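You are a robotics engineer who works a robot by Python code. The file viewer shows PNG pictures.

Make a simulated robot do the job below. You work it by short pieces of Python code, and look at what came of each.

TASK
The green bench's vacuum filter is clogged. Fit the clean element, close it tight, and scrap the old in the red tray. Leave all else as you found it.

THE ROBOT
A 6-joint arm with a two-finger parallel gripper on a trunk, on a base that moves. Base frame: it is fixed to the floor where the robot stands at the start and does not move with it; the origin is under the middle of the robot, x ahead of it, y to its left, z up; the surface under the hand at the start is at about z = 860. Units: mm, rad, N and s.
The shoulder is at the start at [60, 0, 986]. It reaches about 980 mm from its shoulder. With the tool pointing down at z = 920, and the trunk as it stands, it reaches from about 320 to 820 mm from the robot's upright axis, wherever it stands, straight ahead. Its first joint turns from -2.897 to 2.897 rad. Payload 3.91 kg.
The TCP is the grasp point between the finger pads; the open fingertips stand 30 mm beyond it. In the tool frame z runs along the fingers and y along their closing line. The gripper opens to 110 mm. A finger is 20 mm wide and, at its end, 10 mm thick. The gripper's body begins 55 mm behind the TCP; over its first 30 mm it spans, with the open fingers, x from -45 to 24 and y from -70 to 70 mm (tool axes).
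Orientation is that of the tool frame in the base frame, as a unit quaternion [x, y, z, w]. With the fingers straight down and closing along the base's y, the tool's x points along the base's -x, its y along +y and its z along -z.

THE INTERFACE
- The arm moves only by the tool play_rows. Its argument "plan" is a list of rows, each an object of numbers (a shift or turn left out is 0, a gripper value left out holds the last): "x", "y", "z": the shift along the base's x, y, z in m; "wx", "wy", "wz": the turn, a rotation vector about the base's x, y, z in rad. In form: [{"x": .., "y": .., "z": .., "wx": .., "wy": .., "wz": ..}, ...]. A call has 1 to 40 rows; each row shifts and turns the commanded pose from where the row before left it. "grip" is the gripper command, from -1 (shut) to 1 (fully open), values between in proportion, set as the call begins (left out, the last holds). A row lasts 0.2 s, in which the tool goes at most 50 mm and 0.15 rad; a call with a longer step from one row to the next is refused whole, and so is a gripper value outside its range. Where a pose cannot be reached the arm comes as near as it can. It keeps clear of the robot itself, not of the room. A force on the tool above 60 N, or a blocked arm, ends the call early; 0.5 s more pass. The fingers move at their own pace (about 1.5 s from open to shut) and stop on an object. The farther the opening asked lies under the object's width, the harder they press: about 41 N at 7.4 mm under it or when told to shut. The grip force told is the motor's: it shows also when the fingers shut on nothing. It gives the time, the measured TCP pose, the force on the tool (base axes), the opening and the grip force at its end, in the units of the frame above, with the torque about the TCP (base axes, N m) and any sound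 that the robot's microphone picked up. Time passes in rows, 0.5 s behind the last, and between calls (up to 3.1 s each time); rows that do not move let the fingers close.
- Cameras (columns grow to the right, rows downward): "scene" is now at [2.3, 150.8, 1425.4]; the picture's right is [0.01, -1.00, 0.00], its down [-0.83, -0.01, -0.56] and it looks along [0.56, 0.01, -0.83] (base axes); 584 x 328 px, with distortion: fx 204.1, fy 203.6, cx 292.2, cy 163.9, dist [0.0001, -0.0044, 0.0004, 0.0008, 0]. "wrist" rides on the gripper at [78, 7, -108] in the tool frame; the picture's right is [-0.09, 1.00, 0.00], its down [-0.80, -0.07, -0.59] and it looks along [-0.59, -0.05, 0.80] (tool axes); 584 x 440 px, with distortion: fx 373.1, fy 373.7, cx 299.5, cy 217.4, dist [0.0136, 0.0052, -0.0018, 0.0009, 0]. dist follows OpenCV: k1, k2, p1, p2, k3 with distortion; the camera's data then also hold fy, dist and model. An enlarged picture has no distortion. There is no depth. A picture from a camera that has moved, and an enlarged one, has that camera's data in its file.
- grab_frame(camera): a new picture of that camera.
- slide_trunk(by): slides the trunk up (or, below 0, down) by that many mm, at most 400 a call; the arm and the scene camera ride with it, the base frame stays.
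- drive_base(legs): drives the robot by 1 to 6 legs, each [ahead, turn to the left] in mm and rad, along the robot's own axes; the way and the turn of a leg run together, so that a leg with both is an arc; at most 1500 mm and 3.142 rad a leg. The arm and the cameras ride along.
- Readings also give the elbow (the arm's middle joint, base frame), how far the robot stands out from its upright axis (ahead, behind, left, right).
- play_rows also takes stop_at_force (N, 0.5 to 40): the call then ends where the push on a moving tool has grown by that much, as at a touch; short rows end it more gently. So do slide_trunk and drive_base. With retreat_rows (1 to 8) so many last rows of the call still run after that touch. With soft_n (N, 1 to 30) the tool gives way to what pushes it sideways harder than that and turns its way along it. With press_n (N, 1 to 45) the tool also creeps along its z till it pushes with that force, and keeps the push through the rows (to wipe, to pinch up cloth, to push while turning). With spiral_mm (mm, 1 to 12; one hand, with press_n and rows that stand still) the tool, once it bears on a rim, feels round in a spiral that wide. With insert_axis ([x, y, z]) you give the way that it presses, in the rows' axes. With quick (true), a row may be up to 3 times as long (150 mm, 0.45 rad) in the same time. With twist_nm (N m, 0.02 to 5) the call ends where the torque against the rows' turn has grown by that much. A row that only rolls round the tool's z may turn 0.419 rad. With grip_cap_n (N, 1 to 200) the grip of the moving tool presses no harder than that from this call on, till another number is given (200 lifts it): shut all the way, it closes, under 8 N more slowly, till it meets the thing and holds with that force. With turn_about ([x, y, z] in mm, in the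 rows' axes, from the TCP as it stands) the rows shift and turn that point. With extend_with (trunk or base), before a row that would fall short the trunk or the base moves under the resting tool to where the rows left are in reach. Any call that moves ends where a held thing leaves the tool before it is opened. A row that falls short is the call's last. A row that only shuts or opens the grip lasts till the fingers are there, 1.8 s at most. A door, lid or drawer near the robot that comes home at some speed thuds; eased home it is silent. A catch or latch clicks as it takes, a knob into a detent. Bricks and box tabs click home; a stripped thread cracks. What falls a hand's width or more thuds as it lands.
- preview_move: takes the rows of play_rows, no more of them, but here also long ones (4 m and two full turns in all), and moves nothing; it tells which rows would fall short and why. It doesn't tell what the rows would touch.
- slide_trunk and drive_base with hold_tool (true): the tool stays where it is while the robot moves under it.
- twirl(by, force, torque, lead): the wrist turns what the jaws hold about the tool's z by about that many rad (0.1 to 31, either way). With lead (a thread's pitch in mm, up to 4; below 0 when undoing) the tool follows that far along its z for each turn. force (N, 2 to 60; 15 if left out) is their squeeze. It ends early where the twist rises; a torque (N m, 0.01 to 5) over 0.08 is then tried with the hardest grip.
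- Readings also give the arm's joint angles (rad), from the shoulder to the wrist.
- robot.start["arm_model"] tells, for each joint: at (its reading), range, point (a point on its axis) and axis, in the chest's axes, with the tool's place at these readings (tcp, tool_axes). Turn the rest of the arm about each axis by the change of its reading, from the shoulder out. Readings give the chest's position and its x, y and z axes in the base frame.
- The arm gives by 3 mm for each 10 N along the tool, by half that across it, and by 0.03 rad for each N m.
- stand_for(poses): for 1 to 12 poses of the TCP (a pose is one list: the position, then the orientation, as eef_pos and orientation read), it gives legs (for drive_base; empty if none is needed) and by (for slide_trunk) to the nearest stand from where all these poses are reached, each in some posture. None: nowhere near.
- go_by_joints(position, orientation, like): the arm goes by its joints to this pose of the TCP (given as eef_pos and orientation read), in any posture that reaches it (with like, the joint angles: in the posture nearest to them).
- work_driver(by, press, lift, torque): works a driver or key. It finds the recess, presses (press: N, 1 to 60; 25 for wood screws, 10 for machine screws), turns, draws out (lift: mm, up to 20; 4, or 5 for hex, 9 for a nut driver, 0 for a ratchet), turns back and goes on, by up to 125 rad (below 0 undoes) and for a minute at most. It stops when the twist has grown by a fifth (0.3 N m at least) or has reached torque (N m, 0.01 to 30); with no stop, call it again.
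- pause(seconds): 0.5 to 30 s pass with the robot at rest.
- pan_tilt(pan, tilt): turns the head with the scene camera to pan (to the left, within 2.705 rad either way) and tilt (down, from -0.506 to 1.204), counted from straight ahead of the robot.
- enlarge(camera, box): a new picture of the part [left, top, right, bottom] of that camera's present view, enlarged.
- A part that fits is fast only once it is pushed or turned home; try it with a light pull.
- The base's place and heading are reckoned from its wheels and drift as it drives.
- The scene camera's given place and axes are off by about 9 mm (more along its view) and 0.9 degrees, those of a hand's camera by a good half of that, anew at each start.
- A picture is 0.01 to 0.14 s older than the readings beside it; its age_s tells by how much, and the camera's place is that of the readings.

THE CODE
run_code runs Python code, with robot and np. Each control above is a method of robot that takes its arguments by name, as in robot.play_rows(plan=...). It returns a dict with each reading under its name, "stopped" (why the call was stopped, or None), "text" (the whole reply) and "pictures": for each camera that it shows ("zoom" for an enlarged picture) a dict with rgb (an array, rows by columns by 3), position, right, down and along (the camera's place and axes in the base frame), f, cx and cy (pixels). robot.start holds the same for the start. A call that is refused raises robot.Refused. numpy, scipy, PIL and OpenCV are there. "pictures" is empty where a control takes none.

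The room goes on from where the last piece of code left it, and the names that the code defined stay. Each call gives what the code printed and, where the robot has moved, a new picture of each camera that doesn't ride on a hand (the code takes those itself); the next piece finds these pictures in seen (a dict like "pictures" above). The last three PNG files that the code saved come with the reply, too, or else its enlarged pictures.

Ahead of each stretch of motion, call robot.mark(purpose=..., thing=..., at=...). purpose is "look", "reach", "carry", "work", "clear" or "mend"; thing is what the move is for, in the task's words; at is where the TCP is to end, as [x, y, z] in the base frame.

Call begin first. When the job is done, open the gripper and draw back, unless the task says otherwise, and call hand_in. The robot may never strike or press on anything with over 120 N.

Request:
begin()

```text
The code runs in /workdir/runs/start0.
clock: 0.0
eef_pos: [436.3, 105.3, 1143.0]
orientation: [-0.001, 1.0, 0.0, 0.0]
contact_force: [-0.8, -0.1, 0.1]
wrist_torque: [0.03, 0.01, 0.05]
width: 109.9
finger_force: 0.1
joint angles: [-0.272, -0.04, 0.0, 1.817, 0.0, 1.367, 0.272]
elbow: [79.8, 5.5, 1387.6]
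trunk travel left (down, up): [-411.0, 199.0]
robot x, y, heading: [-0.6, -2.8, -0.0]
stands out: [485.0, 260.0, 263.0, 263.0]
chest position: [0.8, 0.3, 986.2]
chest axes: [[1.0, 0.0, -0.0001], [0.0, 1.0, 0.0], [0.0001, 0.0, 1.0]]
head pan, tilt: [0.01, 0.97]
at 0 s; pictures: scene
```

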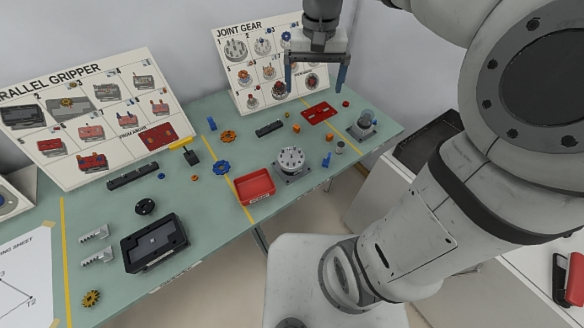

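```python
from PIL import Image
import json
def save(p,name,scale=1):
    im=Image.fromarray(np.asarray(p['rgb']).astype(np.uint8))
    if scale!=1: im=im.resize((int(im.width*scale),int(im.height*scale)),Image.LANCZOS)
    im.save(name)
print({k:v for k,v in robot.start.items() if k not in('pictures',)})
r=robot.grab_frame(camera='scene'); p=r['pictures']['scene']; print({k:v for k,v in p.items() if k!='rgb'})
save(p,'a.png',2.5)
r=robot.enlarge(camera='scene',box=[290,85,410,185]); save(r['pictures']['zoom'],'b.png'); print({k:v for k,v in r['pictures']['zoom'].items() if k!='rgb'}, r['pictures']['zoom']['rgb'].shape)
r=robot.grab_frame(camera='wrist'); save(r['pictures']['wrist'],'c.png',1.5)
```

```text
{'stopped': None, 'text': 'clock: 0.0\neef_pos: [436.3, 105.3, 1143.0]\norientation: [-0.001, 1.0, 0.0, 0.0]\ncontact_force: [-0.8, -0.1, 0.1]\nwrist_torque: [0.03, 0.01, 0.05]\nwidth: 109.9\nfinger_force: 0.1\njoint angles: [-0.272, -0.04, 0.0, 1.817, 0.0, 1.367, 0.272]\nelbow: [79.8, 5.5, 1387.6]\ntrunk travel left (down, up): [-411.0, 199.0]\nrobot x, y, heading: [-0.6, -2.8, -0.0]\nstands out: [485.0, 260.0, 263.0, 263.0]\nchest position: [0.8, 0.3, 986.2]\nchest axes: [[1.0, 0.0, -0.0001], [0.0, 1.0, 0.0], [0.0001, 0.0, 1.0]]\nhead pan, tilt: [0.01, 0.97]', 'clock': 0.0, 'eef_pos': [436.3, 105.3, 1143.0], 'orientation': [-0.001, 1.0, 0.0, 0.0], 'contact_force': [-0.8, -0.1, 0.1], 'wrist_torque': [0.03, 0.01, 0.05], 'width': 109.9, 'finger_force': 0.1, 'joint angles': [-0.272, -0.04, 0.0, 1.817, 0.0, 1.367, 0.272], 'elbow': [79.8, 5.5, 1387.6], 'trunk travel left (down, up)': [-411.0, 199.0], 'robot x, y, heading': [-0.6, -2.8, -0.0], 'stands out': [485.0, 260.0, 263.0, 263.0], 'chest position': [0.8, 0.3, 986.2], 'chest axes': [[1.0, 0.0, -0.0001], [0.0, 1.0, 0.0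], [0.0001, 0.0, 1.0]], 'head pan, tilt': [0.01, 0.97], 'arm_model': {'at': [-0.27192, -0.04067, 0.0, 1.81636, 0.0, 1.36589, 0.27192], 'range': [[-2.86234, 2.86234], [-1.46608, 2.05949], [0.0, 0.0], [0.03491, 2.56563], [-2.86234, 2.86234], [-2.00713, 2.00713], [-3.00197, 3.00197]], 'point': [[60.0, 0.0, -159.8], [59.9, 0.0, 0.2], [55.2, -1.3, 120.1], [80.7, 5.7, 401.4], [199.7, 38.9, 414.3], [437.0, 105.1, 363.1], [437.0, 105.1, 293.1]], 'axis': [[0.0001, 0.0, -1.0], [-0.2686, 0.9632, 0.0], [0.0, 0.0, 0.0], [-0.2686, 0.9632, 0.0], [0.9431, 0.263, -0.2035], [-0.2686, 0.9632, 0.0], [0.0, 0.0, -1.0]], 'slides': [False, False, False, False, False, False, False], 'tcp': [437.0, 105.1, 158.1], 'tool_axes': [[-1.0, -0.0001, 0.0], [-0.0001, 1.0, 0.0], [0.0, 0.0, -1.0]]}}
{'position': array([   2.3,  150.8, 1425.4]), 'right': array([ 0.0101, -0.9999,  0.    ]), 'down': array([-0.8251, -0.0084, -0.5649]), 'along': array([ 0.5648,  0.0057, -0.8252]), 'f': 204.1, 'cx': 292.2, 'cy': 163.9, 'fy': 203.6, 'dist': array([ 0.0001, -0.0044,  0.0004,  0.0008,  0.    ]), 'model': 'radial', 'age_s': 0.029}
{'position': array([   2.3,  150.8, 1425.4]), 'right': array([ 0.0101, -0.9999,  0.    ]), 'down': array([-0.8251, -0.0084, -0.5649]), 'along': array([ 0.5648,  0.0057, -0.8252]), 'f': 666.5, 'cx': 103.1, 'cy': 258.3, 'age_s': 0.029} (327, 584, 3)
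at 0 s; pictures: a.png, b.png, c.png
```

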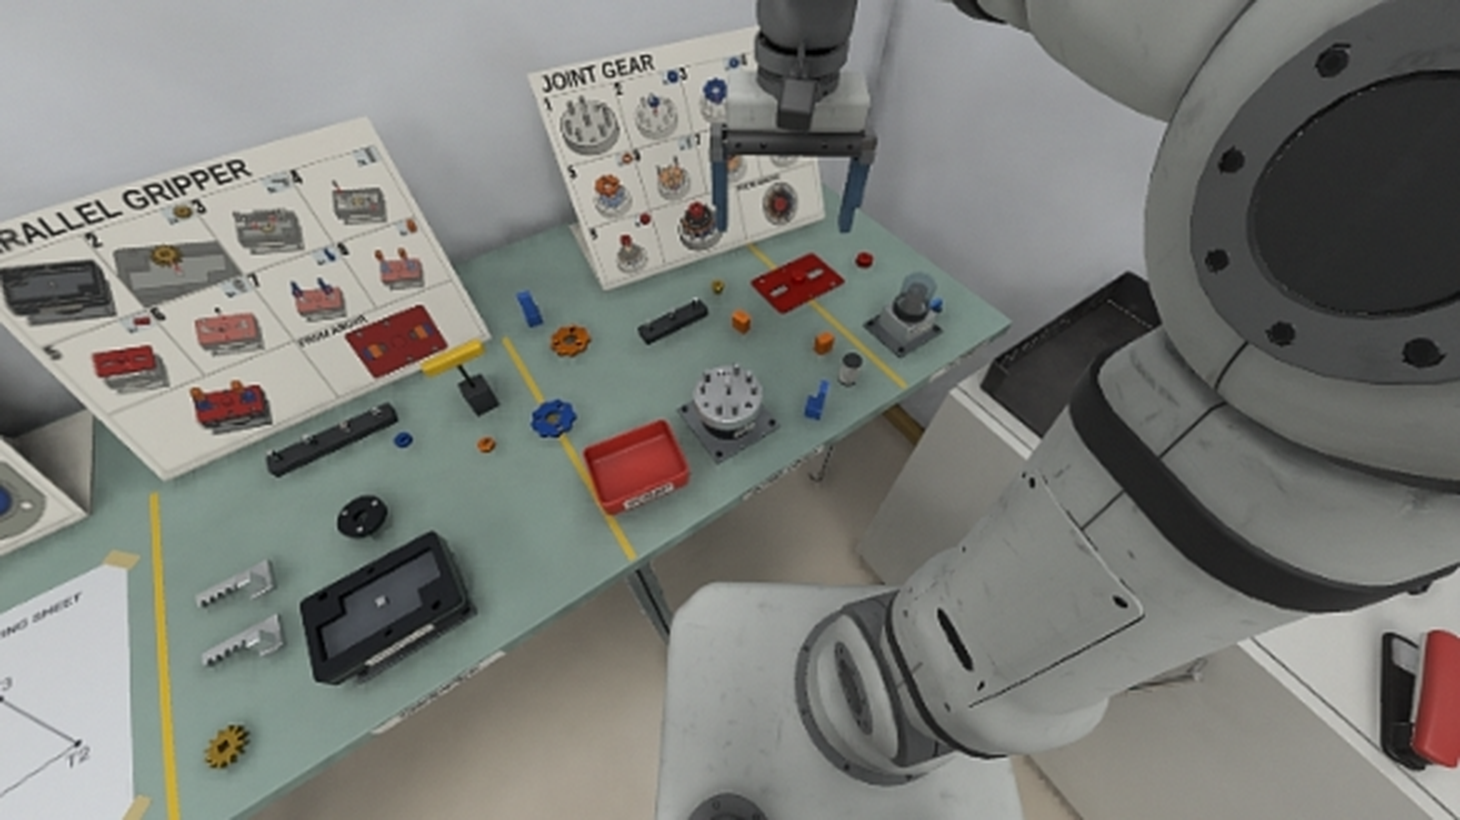

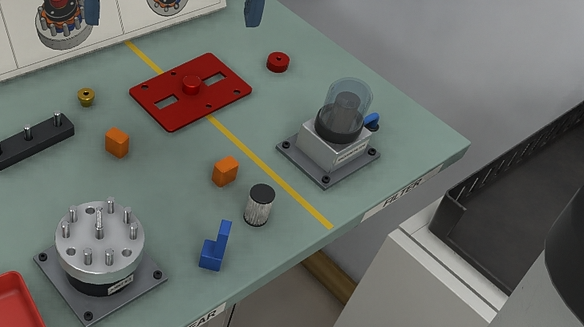

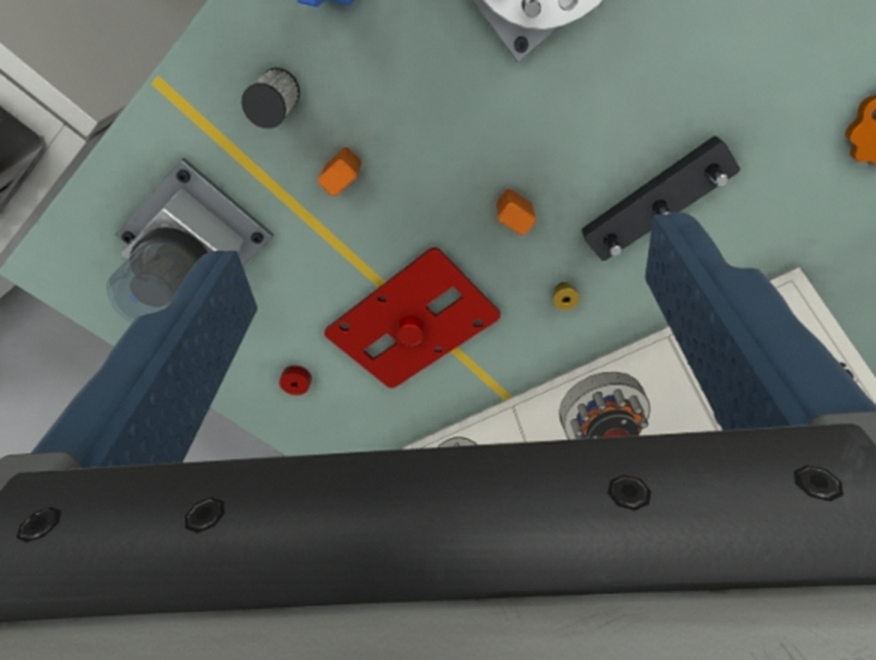

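```python
def zoom(cam,box,name,scale=2):
    r=robot.enlarge(camera=cam,box=box); p=r['pictures']['zoom']; save(p,name,scale); return p
z1=zoom('scene',[335,100,405,148],'a.png')
z2=zoom('wrist',[55,90,195,220],'b.png')
z3=zoom('wrist',[140,30,220,100],'c.png')
for z in (z1,z2,z3): print({k:v for k,v in z.items() if k!='rgb'}, z['rgb'].shape)
w0=robot.grab_frame(camera='wrist')['pictures']['wrist']; s0=robot.grab_frame(camera='scene')['pictures']['scene']
print({k:v for k,v in w0.items() if k!='rgb'})
```

```text
{'position': array([   2.3,  150.8, 1425.4]), 'right': array([ 0.0101, -0.9999,  0.    ]), 'down': array([-0.8251, -0.0084, -0.5649]), 'along': array([ 0.5648,  0.0057, -0.8252]), 'f': 1388.0, 'cx': -236.9, 'cy': 435.7, 'age_s': 0.029} (327, 584, 3)
{'position': array([ 359.4,  111.3, 1252.1]), 'right': array([0.0879, 0.9961, 0.0033]), 'down': array([ 0.8009, -0.0727,  0.5942]), 'along': array([ 0.5922, -0.0496, -0.8043]), 'f': 1275.7, 'cx': 885.9, 'cy': 432.9, 'age_s': 0.034} (443, 584, 3)
{'position': array([ 359.4,  111.3, 1252.1]), 'right': array([0.0879, 0.9961, 0.0033]), 'down': array([ 0.8009, -0.0727,  0.5942]), 'along': array([ 0.5922, -0.0496, -0.8043]), 'f': 2382.4, 'cx': 1051.7, 'cy': 1186.5, 'age_s': 0.034} (443, 584, 3)
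{'position': array([ 359.4,  111.3, 1252.1]), 'right': array([0.0879, 0.9961, 0.0033]), 'down': array([ 0.8009, -0.0727,  0.5942]), 'along': array([ 0.5922, -0.0496, -0.8043]), 'f': 373.1, 'cx': 299.5, 'cy': 217.4, 'fy': 373.7, 'dist': array([ 0.0136,  0.0052, -0.0018,  0.0009,  0.    ]), 'model': 'radial', 'age_s': 0.034}
at 0 s; pictures: a.png, b.png, c.png
```

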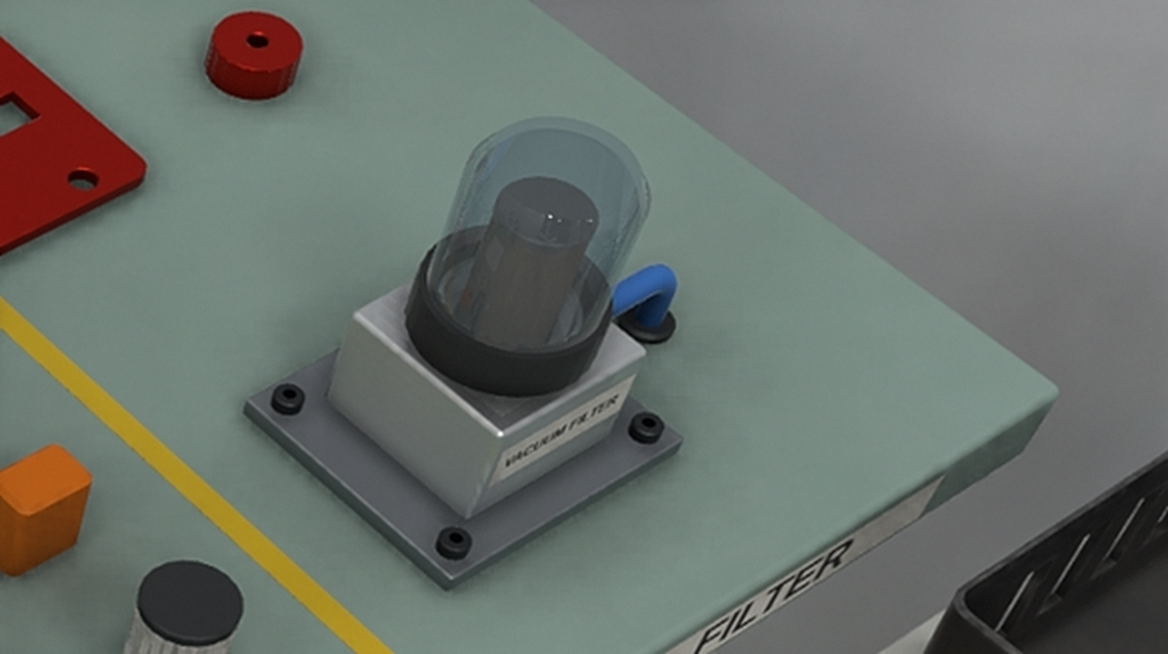

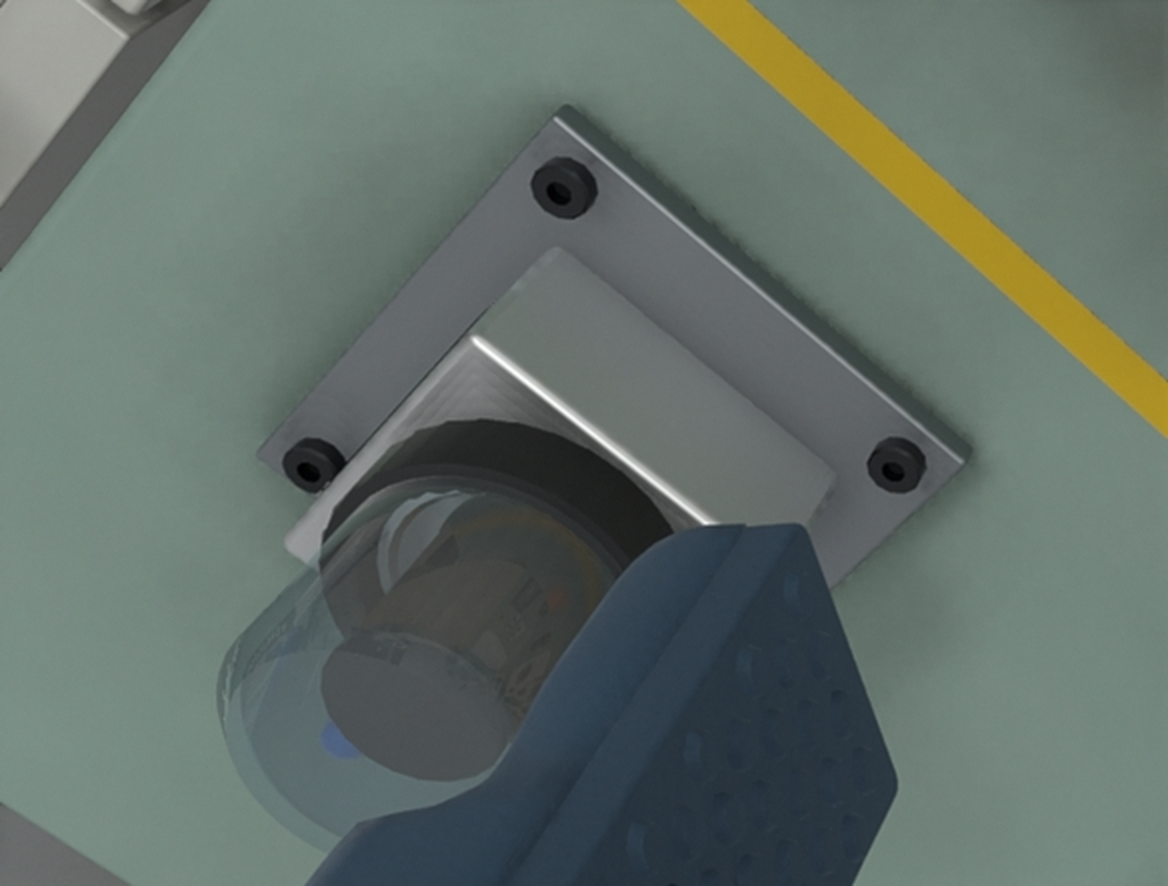

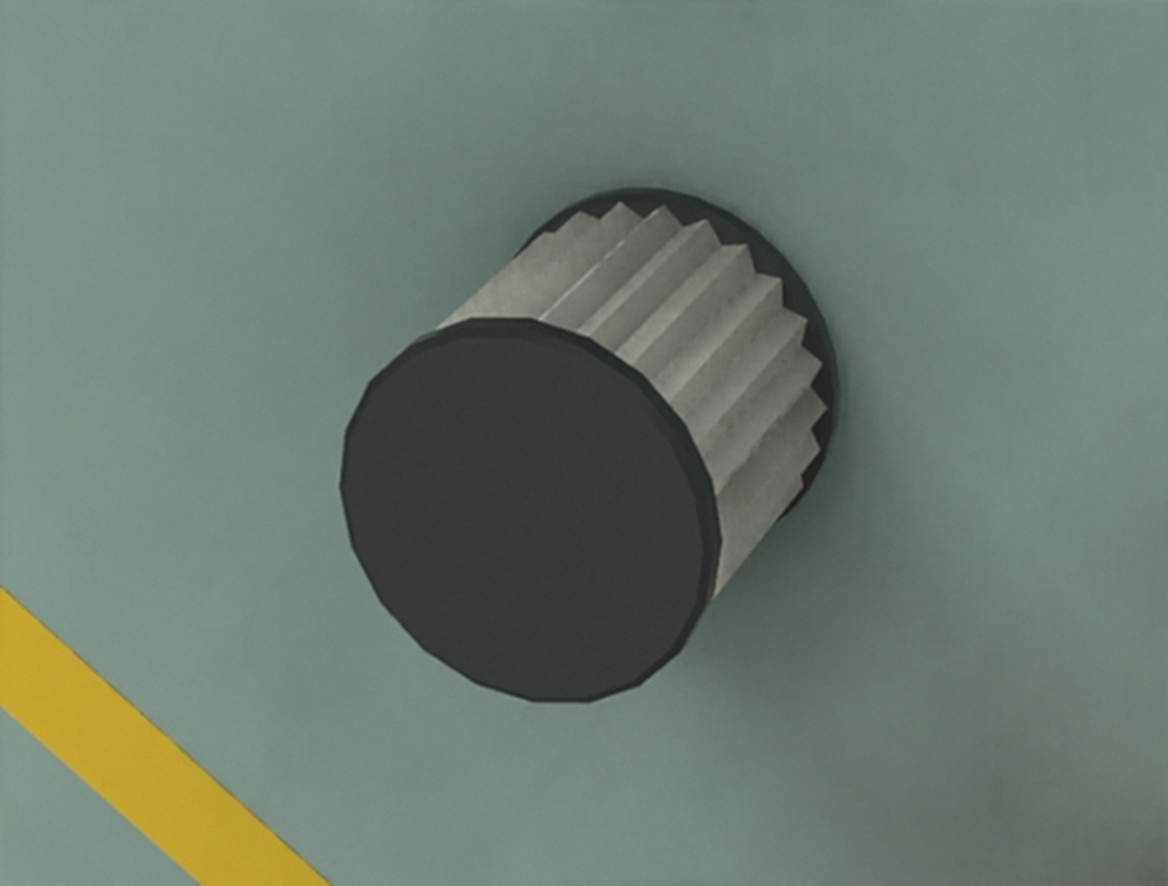

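```python
import cv2
from scipy.spatial.transform import Rotation as Rot
np.set_printoptions(precision=2,suppress=True)
def ray(p,u,v,scale=1):
    u=(u+0.5)/scale-0.5; v=(v+0.5)/scale-0.5
    fy=p.get('fy',p['f'])
    if 'dist' in p:
        K=np.array([[p['f'],0,p['cx']],[0,fy,p['cy']],[0,0,1]])
        x,y=cv2.undistortPoints(np.array([[[u,v]]],float),K,np.array(p['dist'])).ravel()
    else: x,y=(u-p['cx'])/p['f'],(v-p['cy'])/fy
    d=x*np.array(p['right'])+y*np.array(p['down'])+np.array(p['along'])
    return np.array(p['position'],float),d/np.linalg.norm(d)
def onz(p,u,v,z,scale=1):
    o,d=ray(p,u,v,scale); return o+d*(z-o[2])/d[2]
def tri(rs):
    A=np.zeros((3,3));b=np.zeros(3)
    for o,d in rs:
        M=np.eye(3)-np.outer(d,d);A+=M;b+=M@o
    x=np.linalg.solve(A,b)
    return x,[float(np.linalg.norm(np.cross(x-o,d))) for o,d in rs]
def proj(p,X,scale=1):
    X=np.atleast_2d(X)-np.array(p['position'])
    c=np.stack([X@np.array(p['right']),X@np.array(p['down']),X@np.array(p['along'])],1)
    K=np.array([[p['f'],0,p['cx']],[0,p.get('fy',p['f']),p['cy']],[0,0,1]])
    uv=cv2.projectPoints(c,np.zeros(3),np.zeros(3),K,np.array(p.get('dist',np.zeros(5)),float))[0].reshape(-1,2)
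    return (uv+0.5)*scale-0.5
for n,a,b in [('screwA',(453,538),(559,192)),('screwB',(287,394),(893,470)),('screwC',(646,423),(307,471)),('blockcorner',(501,435),(475,340)),('oldtop',(547,211),(425,710))]:
    print(n,tri([ray(z1,*a,2),ray(z2,*b,2)]))
print('new top',tri([ray(z1,190,601,2),ray(z3,523,517,2)]))
print('corner',onz(z1,1058,392,860,2))
print('yellow end',tri([ray(s0,903,385,2.5),ray(w0,155,80,1.5)]))
print('red nut',tri([ray(z1,257,40,2),ray(w0,294,384,1.5)]))
z4=zoom('scene',[220,160,300,212],'a.png')
z5=zoom('scene',[315,130,365,162],'b.png')
z6=zoom('scene',[348,105,388,135],'c.png')
```

```text
screwA (array([495.12, -90.64, 866.27]), [0.03614263519326972, 0.03614263519336859])
screwB (array([548.22, -53.87, 865.04]), [0.6003878067672757, 0.600387806767234])
screwC (array([ 539.92, -152.49,  863.72]), [0.1091428355029671, 0.10914283550287565])
blockcorner (array([507.27, -97.96, 892.91]), [0.03924204161550348, 0.03924204161556086])
oldtop (array([ 548.05, -105.74,  932.4 ]), [0.25374507495262016, 0.2537450749526764])
new top (array([444.72,  -8.11, 899.5 ]), [0.1950694014435072, 0.19506940144353563])
corner [ 556.41 -272.28  860.  ]
yellow end (array([430.8 , -82.41, 866.08]), [1.3556319137426376, 1.355631913742684])
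red nut (array([703.58, -66.95, 859.6 ]), [1.9823217663791417, 1.9823217663792123])
at 0 s; pictures: a.png, b.png, c.png
```

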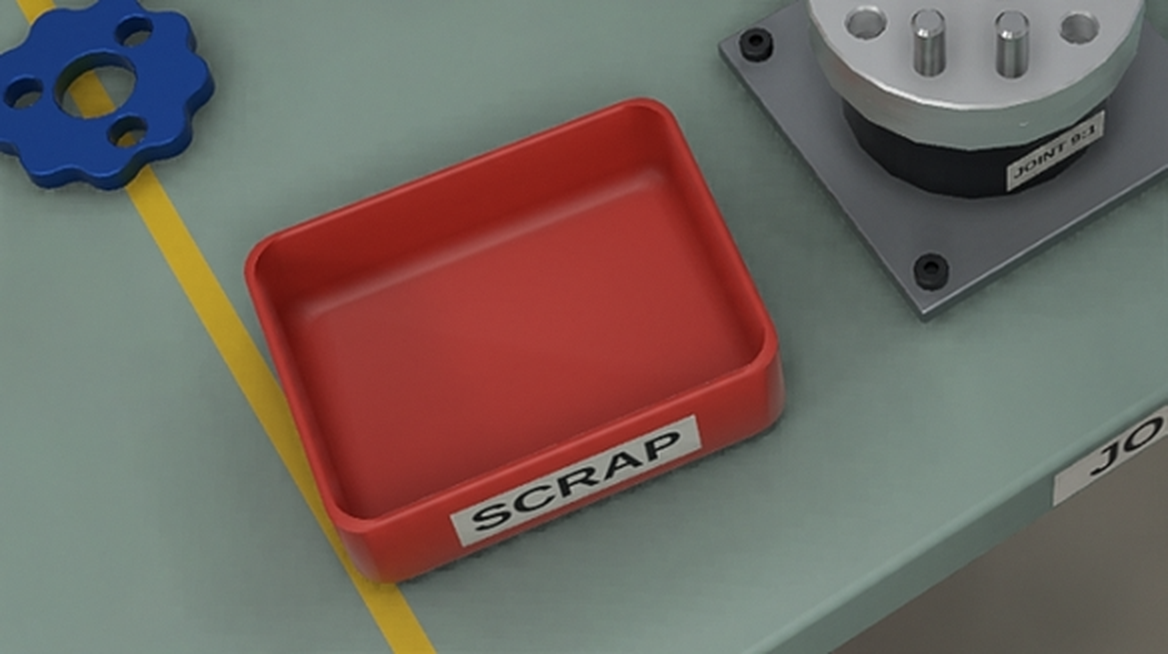

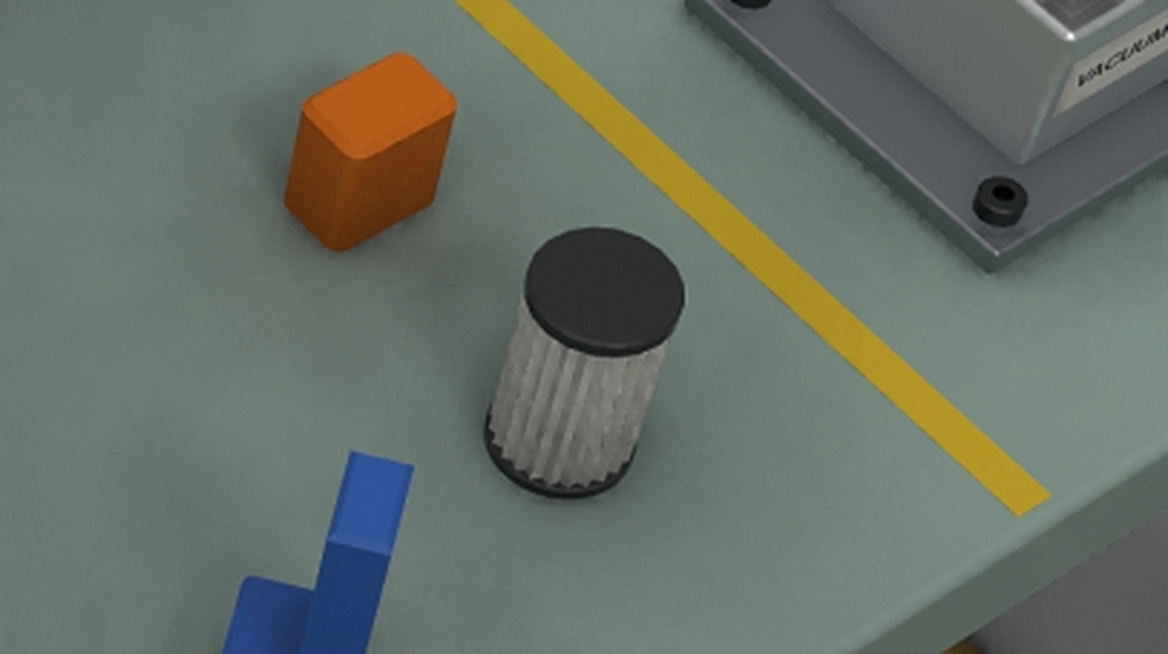

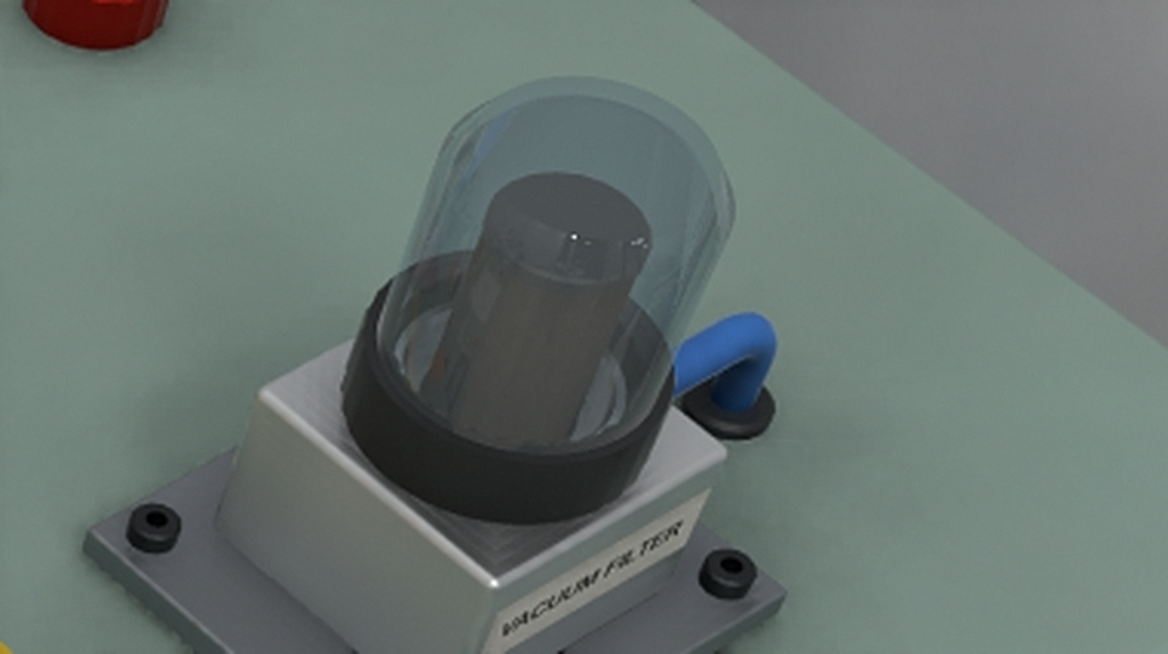

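```python
za=zoom('scene',[0,130,200,328],'a.png')
zb=zoom('scene',[170,60,420,220],'b.png')
zc=zoom('scene',[340,80,500,230],'c.png')
# record sharp wrist tiles at the start pose for later measuring
def tiles(cam='wrist',n=3,W=584,H=440,vmax=None):
    out=[]
    for j in range(n):
        for i in range(n):
            b=[i*W/n,j*H/n,(i+1)*W/n,(j+1)*H/n]
            if vmax and b[1]>=vmax: continue
            out.append(robot.enlarge(camera=cam,box=[int(round(x)) for x in b])['pictures']['zoom'])
    return out
T0=tiles('wrist',4,vmax=320)
S0=tiles('scene',4,584,328)
print([(t['f'],t['cx'],t['cy'],t['rgb'].shape) for t in T0])
for c in [(250,250),(660,90),(785,355),(345,535)]: print(onz(z4,*c,890,2))
print(onz(z4,370,585,860,2),onz(z4,790,420,860,2))
```

```text
[(1512.9, 1201.1, 870.4, (443, 584, 3)), (1498.4, 614.2, 867.9, (443, 584, 3)), (1499.3, 30.2, 868.0, (443, 584, 3)), (1513.2, -554.8, 870.2, (443, 584, 3)), (1506.4, 1200.2, 430.4, (443, 584, 3)), (1495.1, 614.1, 430.2, (443, 584, 3)), (1495.9, 30.1, 430.4, (443, 584, 3)), (1508.7, -555.5, 430.8, (443, 584, 3)), (1506.4, 1200.9, -11.0, (443, 584, 3)), (1494.3, 614.1, -9.2, (443, 584, 3)), (1495.9, 30.1, -9.4, (443, 584, 3)), (1508.7, -555.9, -11.0, (443, 584, 3))]
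[308.5  331.45 890.  ]
[355.51 236.82 890.  ]
[281.57 201.44 890.  ]
[235.44 297.48 890.  ]
[236.04 297.95 860.  ] [279.54 202.09 860.  ]
at 0 s; pictures: a.png, b.png, c.png
```

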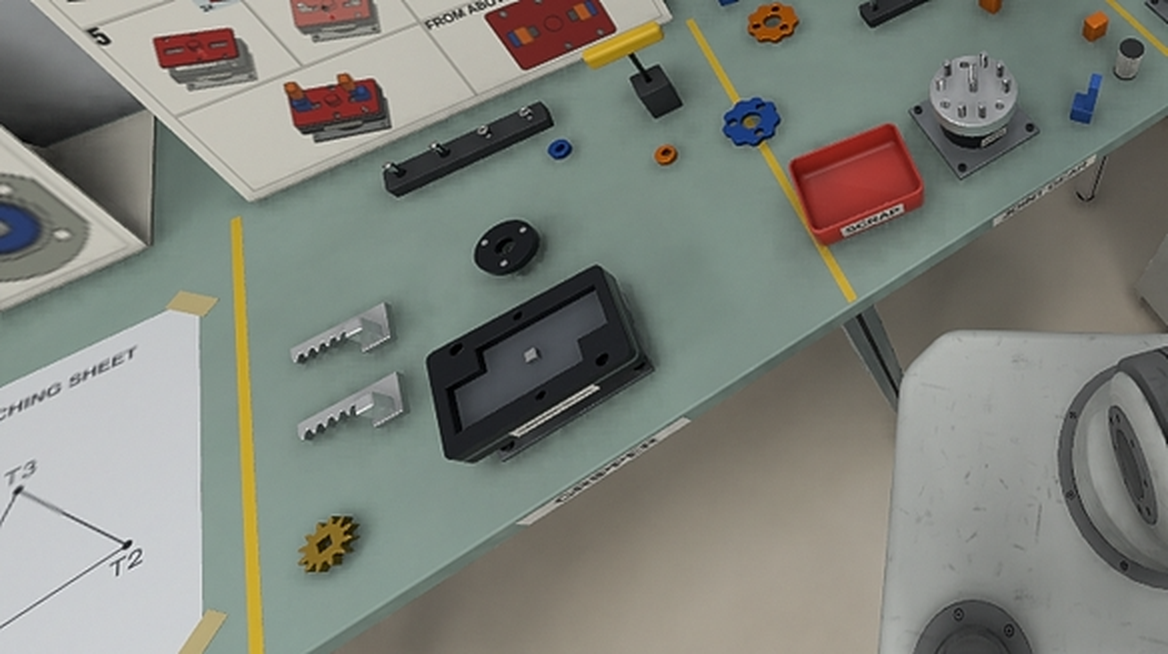

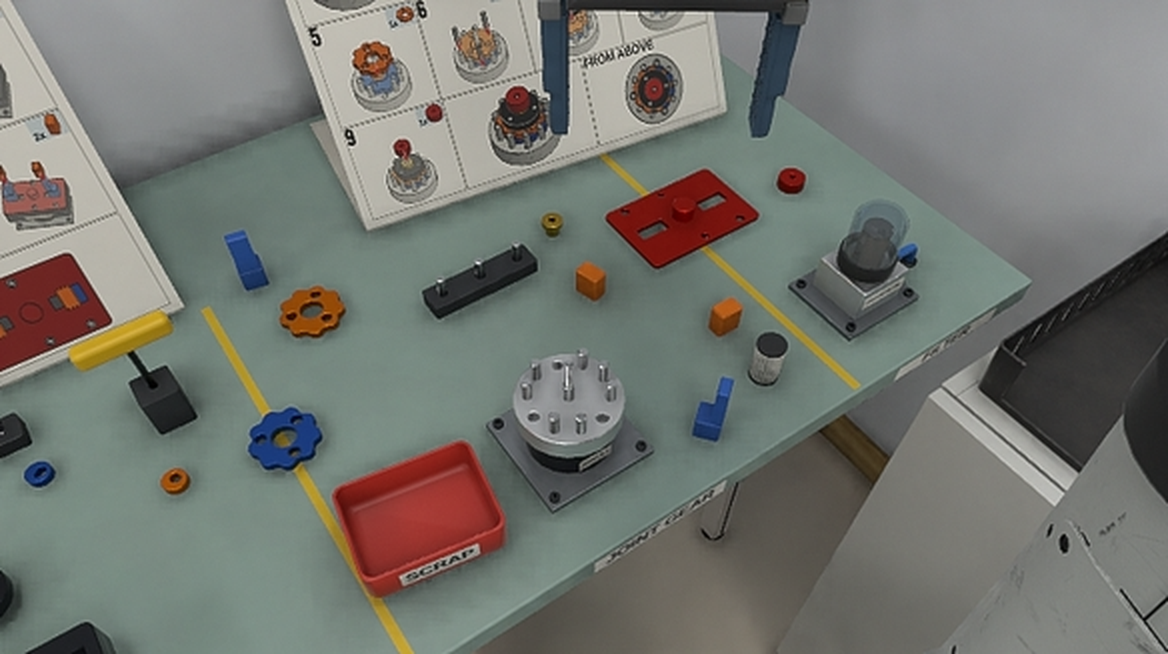

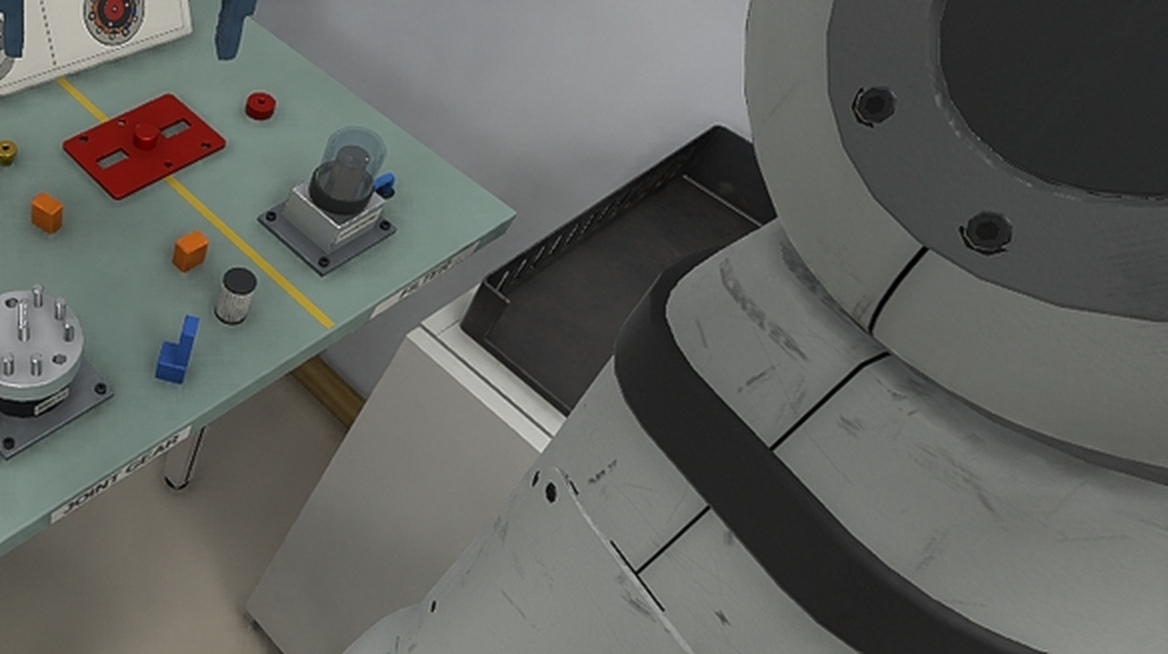

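```python
state=dict(robot.start)
R0=np.array([[-1,0,0],[0,1,0],[0,0,-1.]])
def Ryaw(a): return Rot.from_rotvec([0,0,a]).as_matrix()@R0
def pose(): return np.array(state['eef_pos'],float),Rot.from_quat(state['orientation']).as_matrix()
def yaw_of(R): 
    M=R@R0.T; return float(np.arctan2(M[1,0],M[0,0]))
def upd(r,show=True):
    state.update({k:v for k,v in r.items() if k!='pictures'})
    if show: print(r['text'] if show=='full' else '\n'.join(l for l in r['text'].split('\n') if not l.startswith(('elbow','trunk','stands','chest','head','robot x'))),'| yaw %.3f'%yaw_of(pose()[1]),'\n')
    return r
def g(w): return float(np.clip(w/55-1,-1,1))
def path_rows(pts,yaw=None,v=35,blend=30,w=0.12,R=None):
    p0,Rc=pose(); P=[p0]+[np.array(q,float) for q in pts]
    dense=[P[0]]
    for i in range(1,len(P)-1):
        a,b,c=P[i-1],P[i],P[i+1]; la,lc=np.linalg.norm(b-a),np.linalg.norm(c-b)
        r_=min(blend,la/2,lc/2); s=b+(a-b)/la*r_; e=b+(c-b)/lc*r_
        for t in np.linspace(0,1,12): dense.append((1-t)**2*s+2*t*(1-t)*b+t*t*e)
    dense.append(P[-1]); dense=np.array(dense)
    S=np.r_[0,np.cumsum(np.linalg.norm(np.diff(dense,axis=0),axis=1))]
    y0=yaw_of(Rc)
    dy=0 if yaw is None else yaw-y0
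    tilt=np.zeros(3) if yaw is None else Rot.from_matrix(Ryaw(y0)@Rc.T).as_rotvec()
    n=int(max(2,np.ceil(S[-1]/v*1.5),np.ceil(abs(dy)/w*1.5)))
    n=min(n,40)
    t=np.linspace(0,1,n+1); s=3*t*t-2*t**3
    Q=np.stack([np.interp(s*S[-1],S,dense[:,k]) for k in range(3)],1)
    Rs=[Rot.from_rotvec([0,0,dy*x])*Rot.from_rotvec(tilt*x) for x in s]
    rows=[]
    for i in range(n):
        d=(Q[i+1]-Q[i])/1000; rv=(Rs[i+1]*Rs[i].inv()).as_rotvec()
        rows.append(dict(x=float(d[0]),y=float(d[1]),z=float(d[2]),wx=float(rv[0]),wy=float(rv[1]),wz=float(rv[2])))
    return rows
def move(pts,yaw=None,v=40,blend=30,w=0.13,show=True,**kw):
    return upd(robot.play_rows(plan=path_rows(pts,yaw,v,blend,w),**kw),show)
V=[dict(pose=pose(),full=w0,tiles=T0)]
def record():
    f=robot.grab_frame(camera='wrist')['pictures']['wrist']
    V.append(dict(pose=pose(),full=f,tiles=tiles('wrist',4,vmax=320))); return f
print(robot.stand_for(poses=[[544,-103,935,0,1,0,0],[445,-8,895,0,1,0,0],[295,267,900,0,1,0,0],[295,267,1020,0,1,0,0],[630,-120,905,0,1,0,0]])['text'])
rows=path_rows([[544,-103,1060]],0.0,v=45)
print(robot.preview_move(plan=rows)['text'])
robot.mark(purpose='reach',thing='vacuum filter bowl',at=[544,-103,940])
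move([[544,-103,1060]],0.0,v=45,grip=g(80))
f=record(); save(f,'a.png',2)
```

```text
legs: []
by: 0.0
every row is in reach
clock: 2.3
eef_pos: [547.0, -103.7, 1061.5]
orientation: [-0.001, 1.0, 0.0, 0.0]
contact_force: [-0.8, 0.1, 0.2]
wrist_torque: [0.0, -0.01, -0.01]
width: 79.9
finger_force: 0.1
joint angles: [0.211, 0.258, 0.0, 1.679, 0.0, 1.204, -0.211]
joints allow a turn about the tool's z of: [3.142, -2.793] | yaw 0.002
at 2 s; pictures: scene, a.png
```

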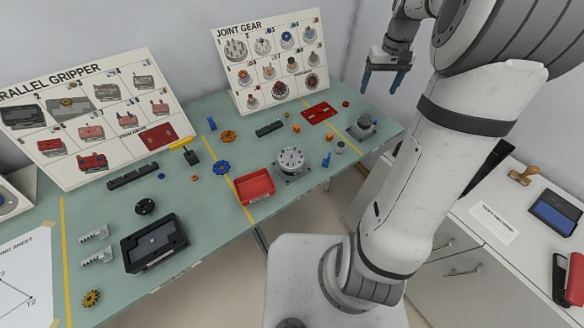

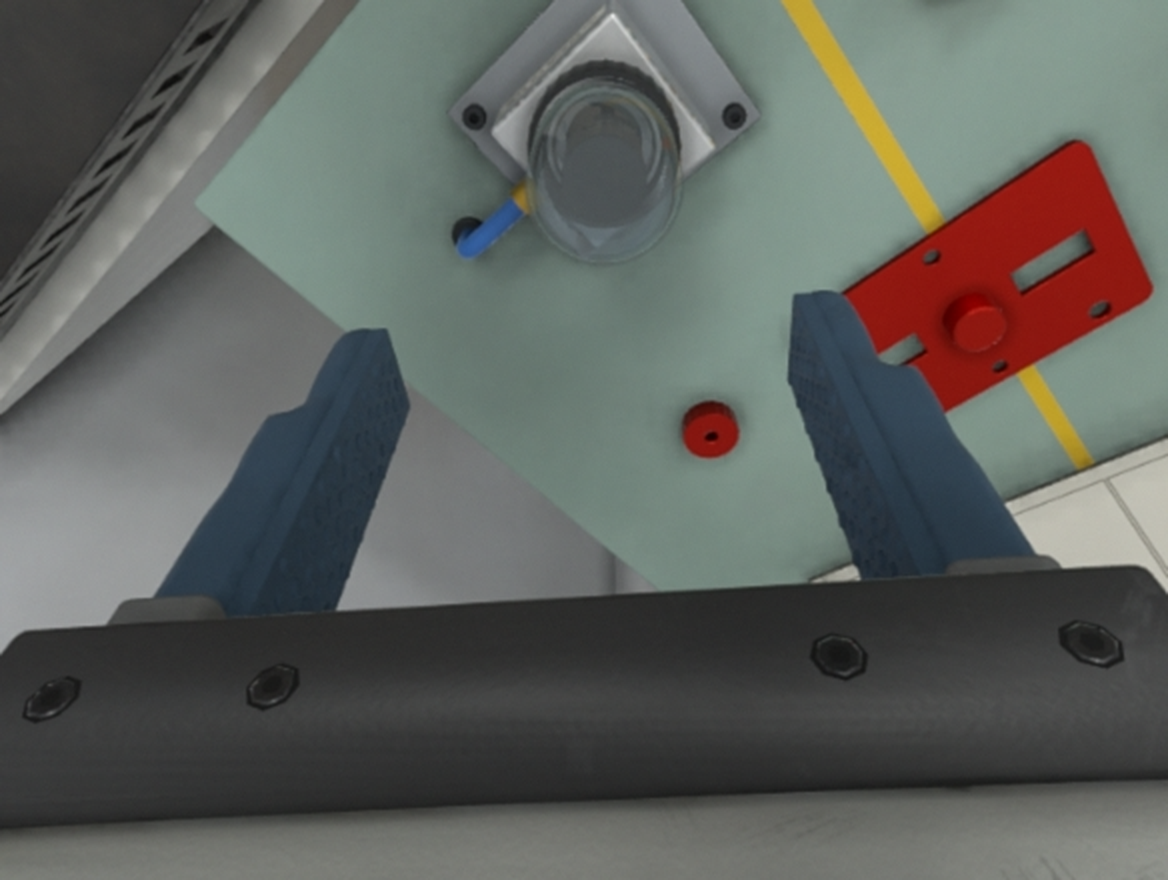

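```python
r=robot.grab_frame(camera='wrist'); print(r['text']); print({k:v for k,v in r['pictures']['wrist'].items() if k!='rgb'})
print(V[1]['full']['position'],[t['position'] for t in V[1]['tiles']])
def mosaic(view,F=1500.,W=2400,H=1340,cx=1220,cy=880):
    out=np.zeros((H,W,3),np.uint8)
    for t in view['tiles']:
        s=F/t['f']; M=np.array([[s,0,cx-s*t['cx']],[0,s,cy-s*t['cy']]])
        im=cv2.warpAffine(np.asarray(t['rgb']).astype(np.uint8),M,(W,H),flags=cv2.INTER_CUBIC,borderMode=cv2.BORDER_REPLICATE)
        m=cv2.warpAffine(np.ones(t['rgb'].shape[:2],np.uint8),M,(W,H),flags=cv2.INTER_NEAREST)>0
        out[m]=im[m]
    t=view['tiles'][-1]
    return dict(rgb=out,f=F,cx=cx,cy=cy,position=t['position'],right=t['right'],down=t['down'],along=t['along'])
M0=mosaic(V[0]);M1=mosaic(V[1])
def crop(p,box,name,scale=1):
    q=dict(p); q['rgb']=p['rgb'][box[1]:box[3],box[0]:box[2]]; q['cx']=p['cx']-box[0]; q['cy']=p['cy']-box[1]; save(q,name,scale); return q
save(M0,'a.png',0.6); save(M1,'b.png',0.6)
y1=zoom('wrist',[215,0,395,140],'c.png')
```

```text
taken
{'position': array([ 469.3,  -97.7, 1168.2]), 'right': array([0.09, 1.  , 0.  ]), 'down': array([ 0.8 , -0.07,  0.59]), 'along': array([ 0.59, -0.05, -0.8 ]), 'f': 373.1, 'cx': 299.5, 'cy': 217.4, 'fy': 373.7, 'dist': array([ 0.01,  0.01, -0.  ,  0.  ,  0.  ]), 'model': 'radial', 'age_s': 0.037}
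[ 469.3  -97.7 1168.2] [array([ 469.3,  -97.7, 1168.2]), array([ 469.3,  -97.7, 1168.2]), array([ 469.3,  -97.7, 1168.2]), array([ 469.3,  -97.7, 1168.2]), array([ 469.3,  -97.7, 1168.2]), array([ 469.3,  -97.7, 1168.2]), array([ 469.3,  -97.7, 1168.2]), array([ 469.3,  -97.7, 1168.2]), array([ 469.3,  -97.7, 1168.2]), array([ 469.3,  -97.7, 1168.2]), array([ 469.3,  -97.7, 1168.2]), array([ 469.3,  -97.7, 1168.2])]
at 2 s; pictures: a.png, b.png, c.png
```

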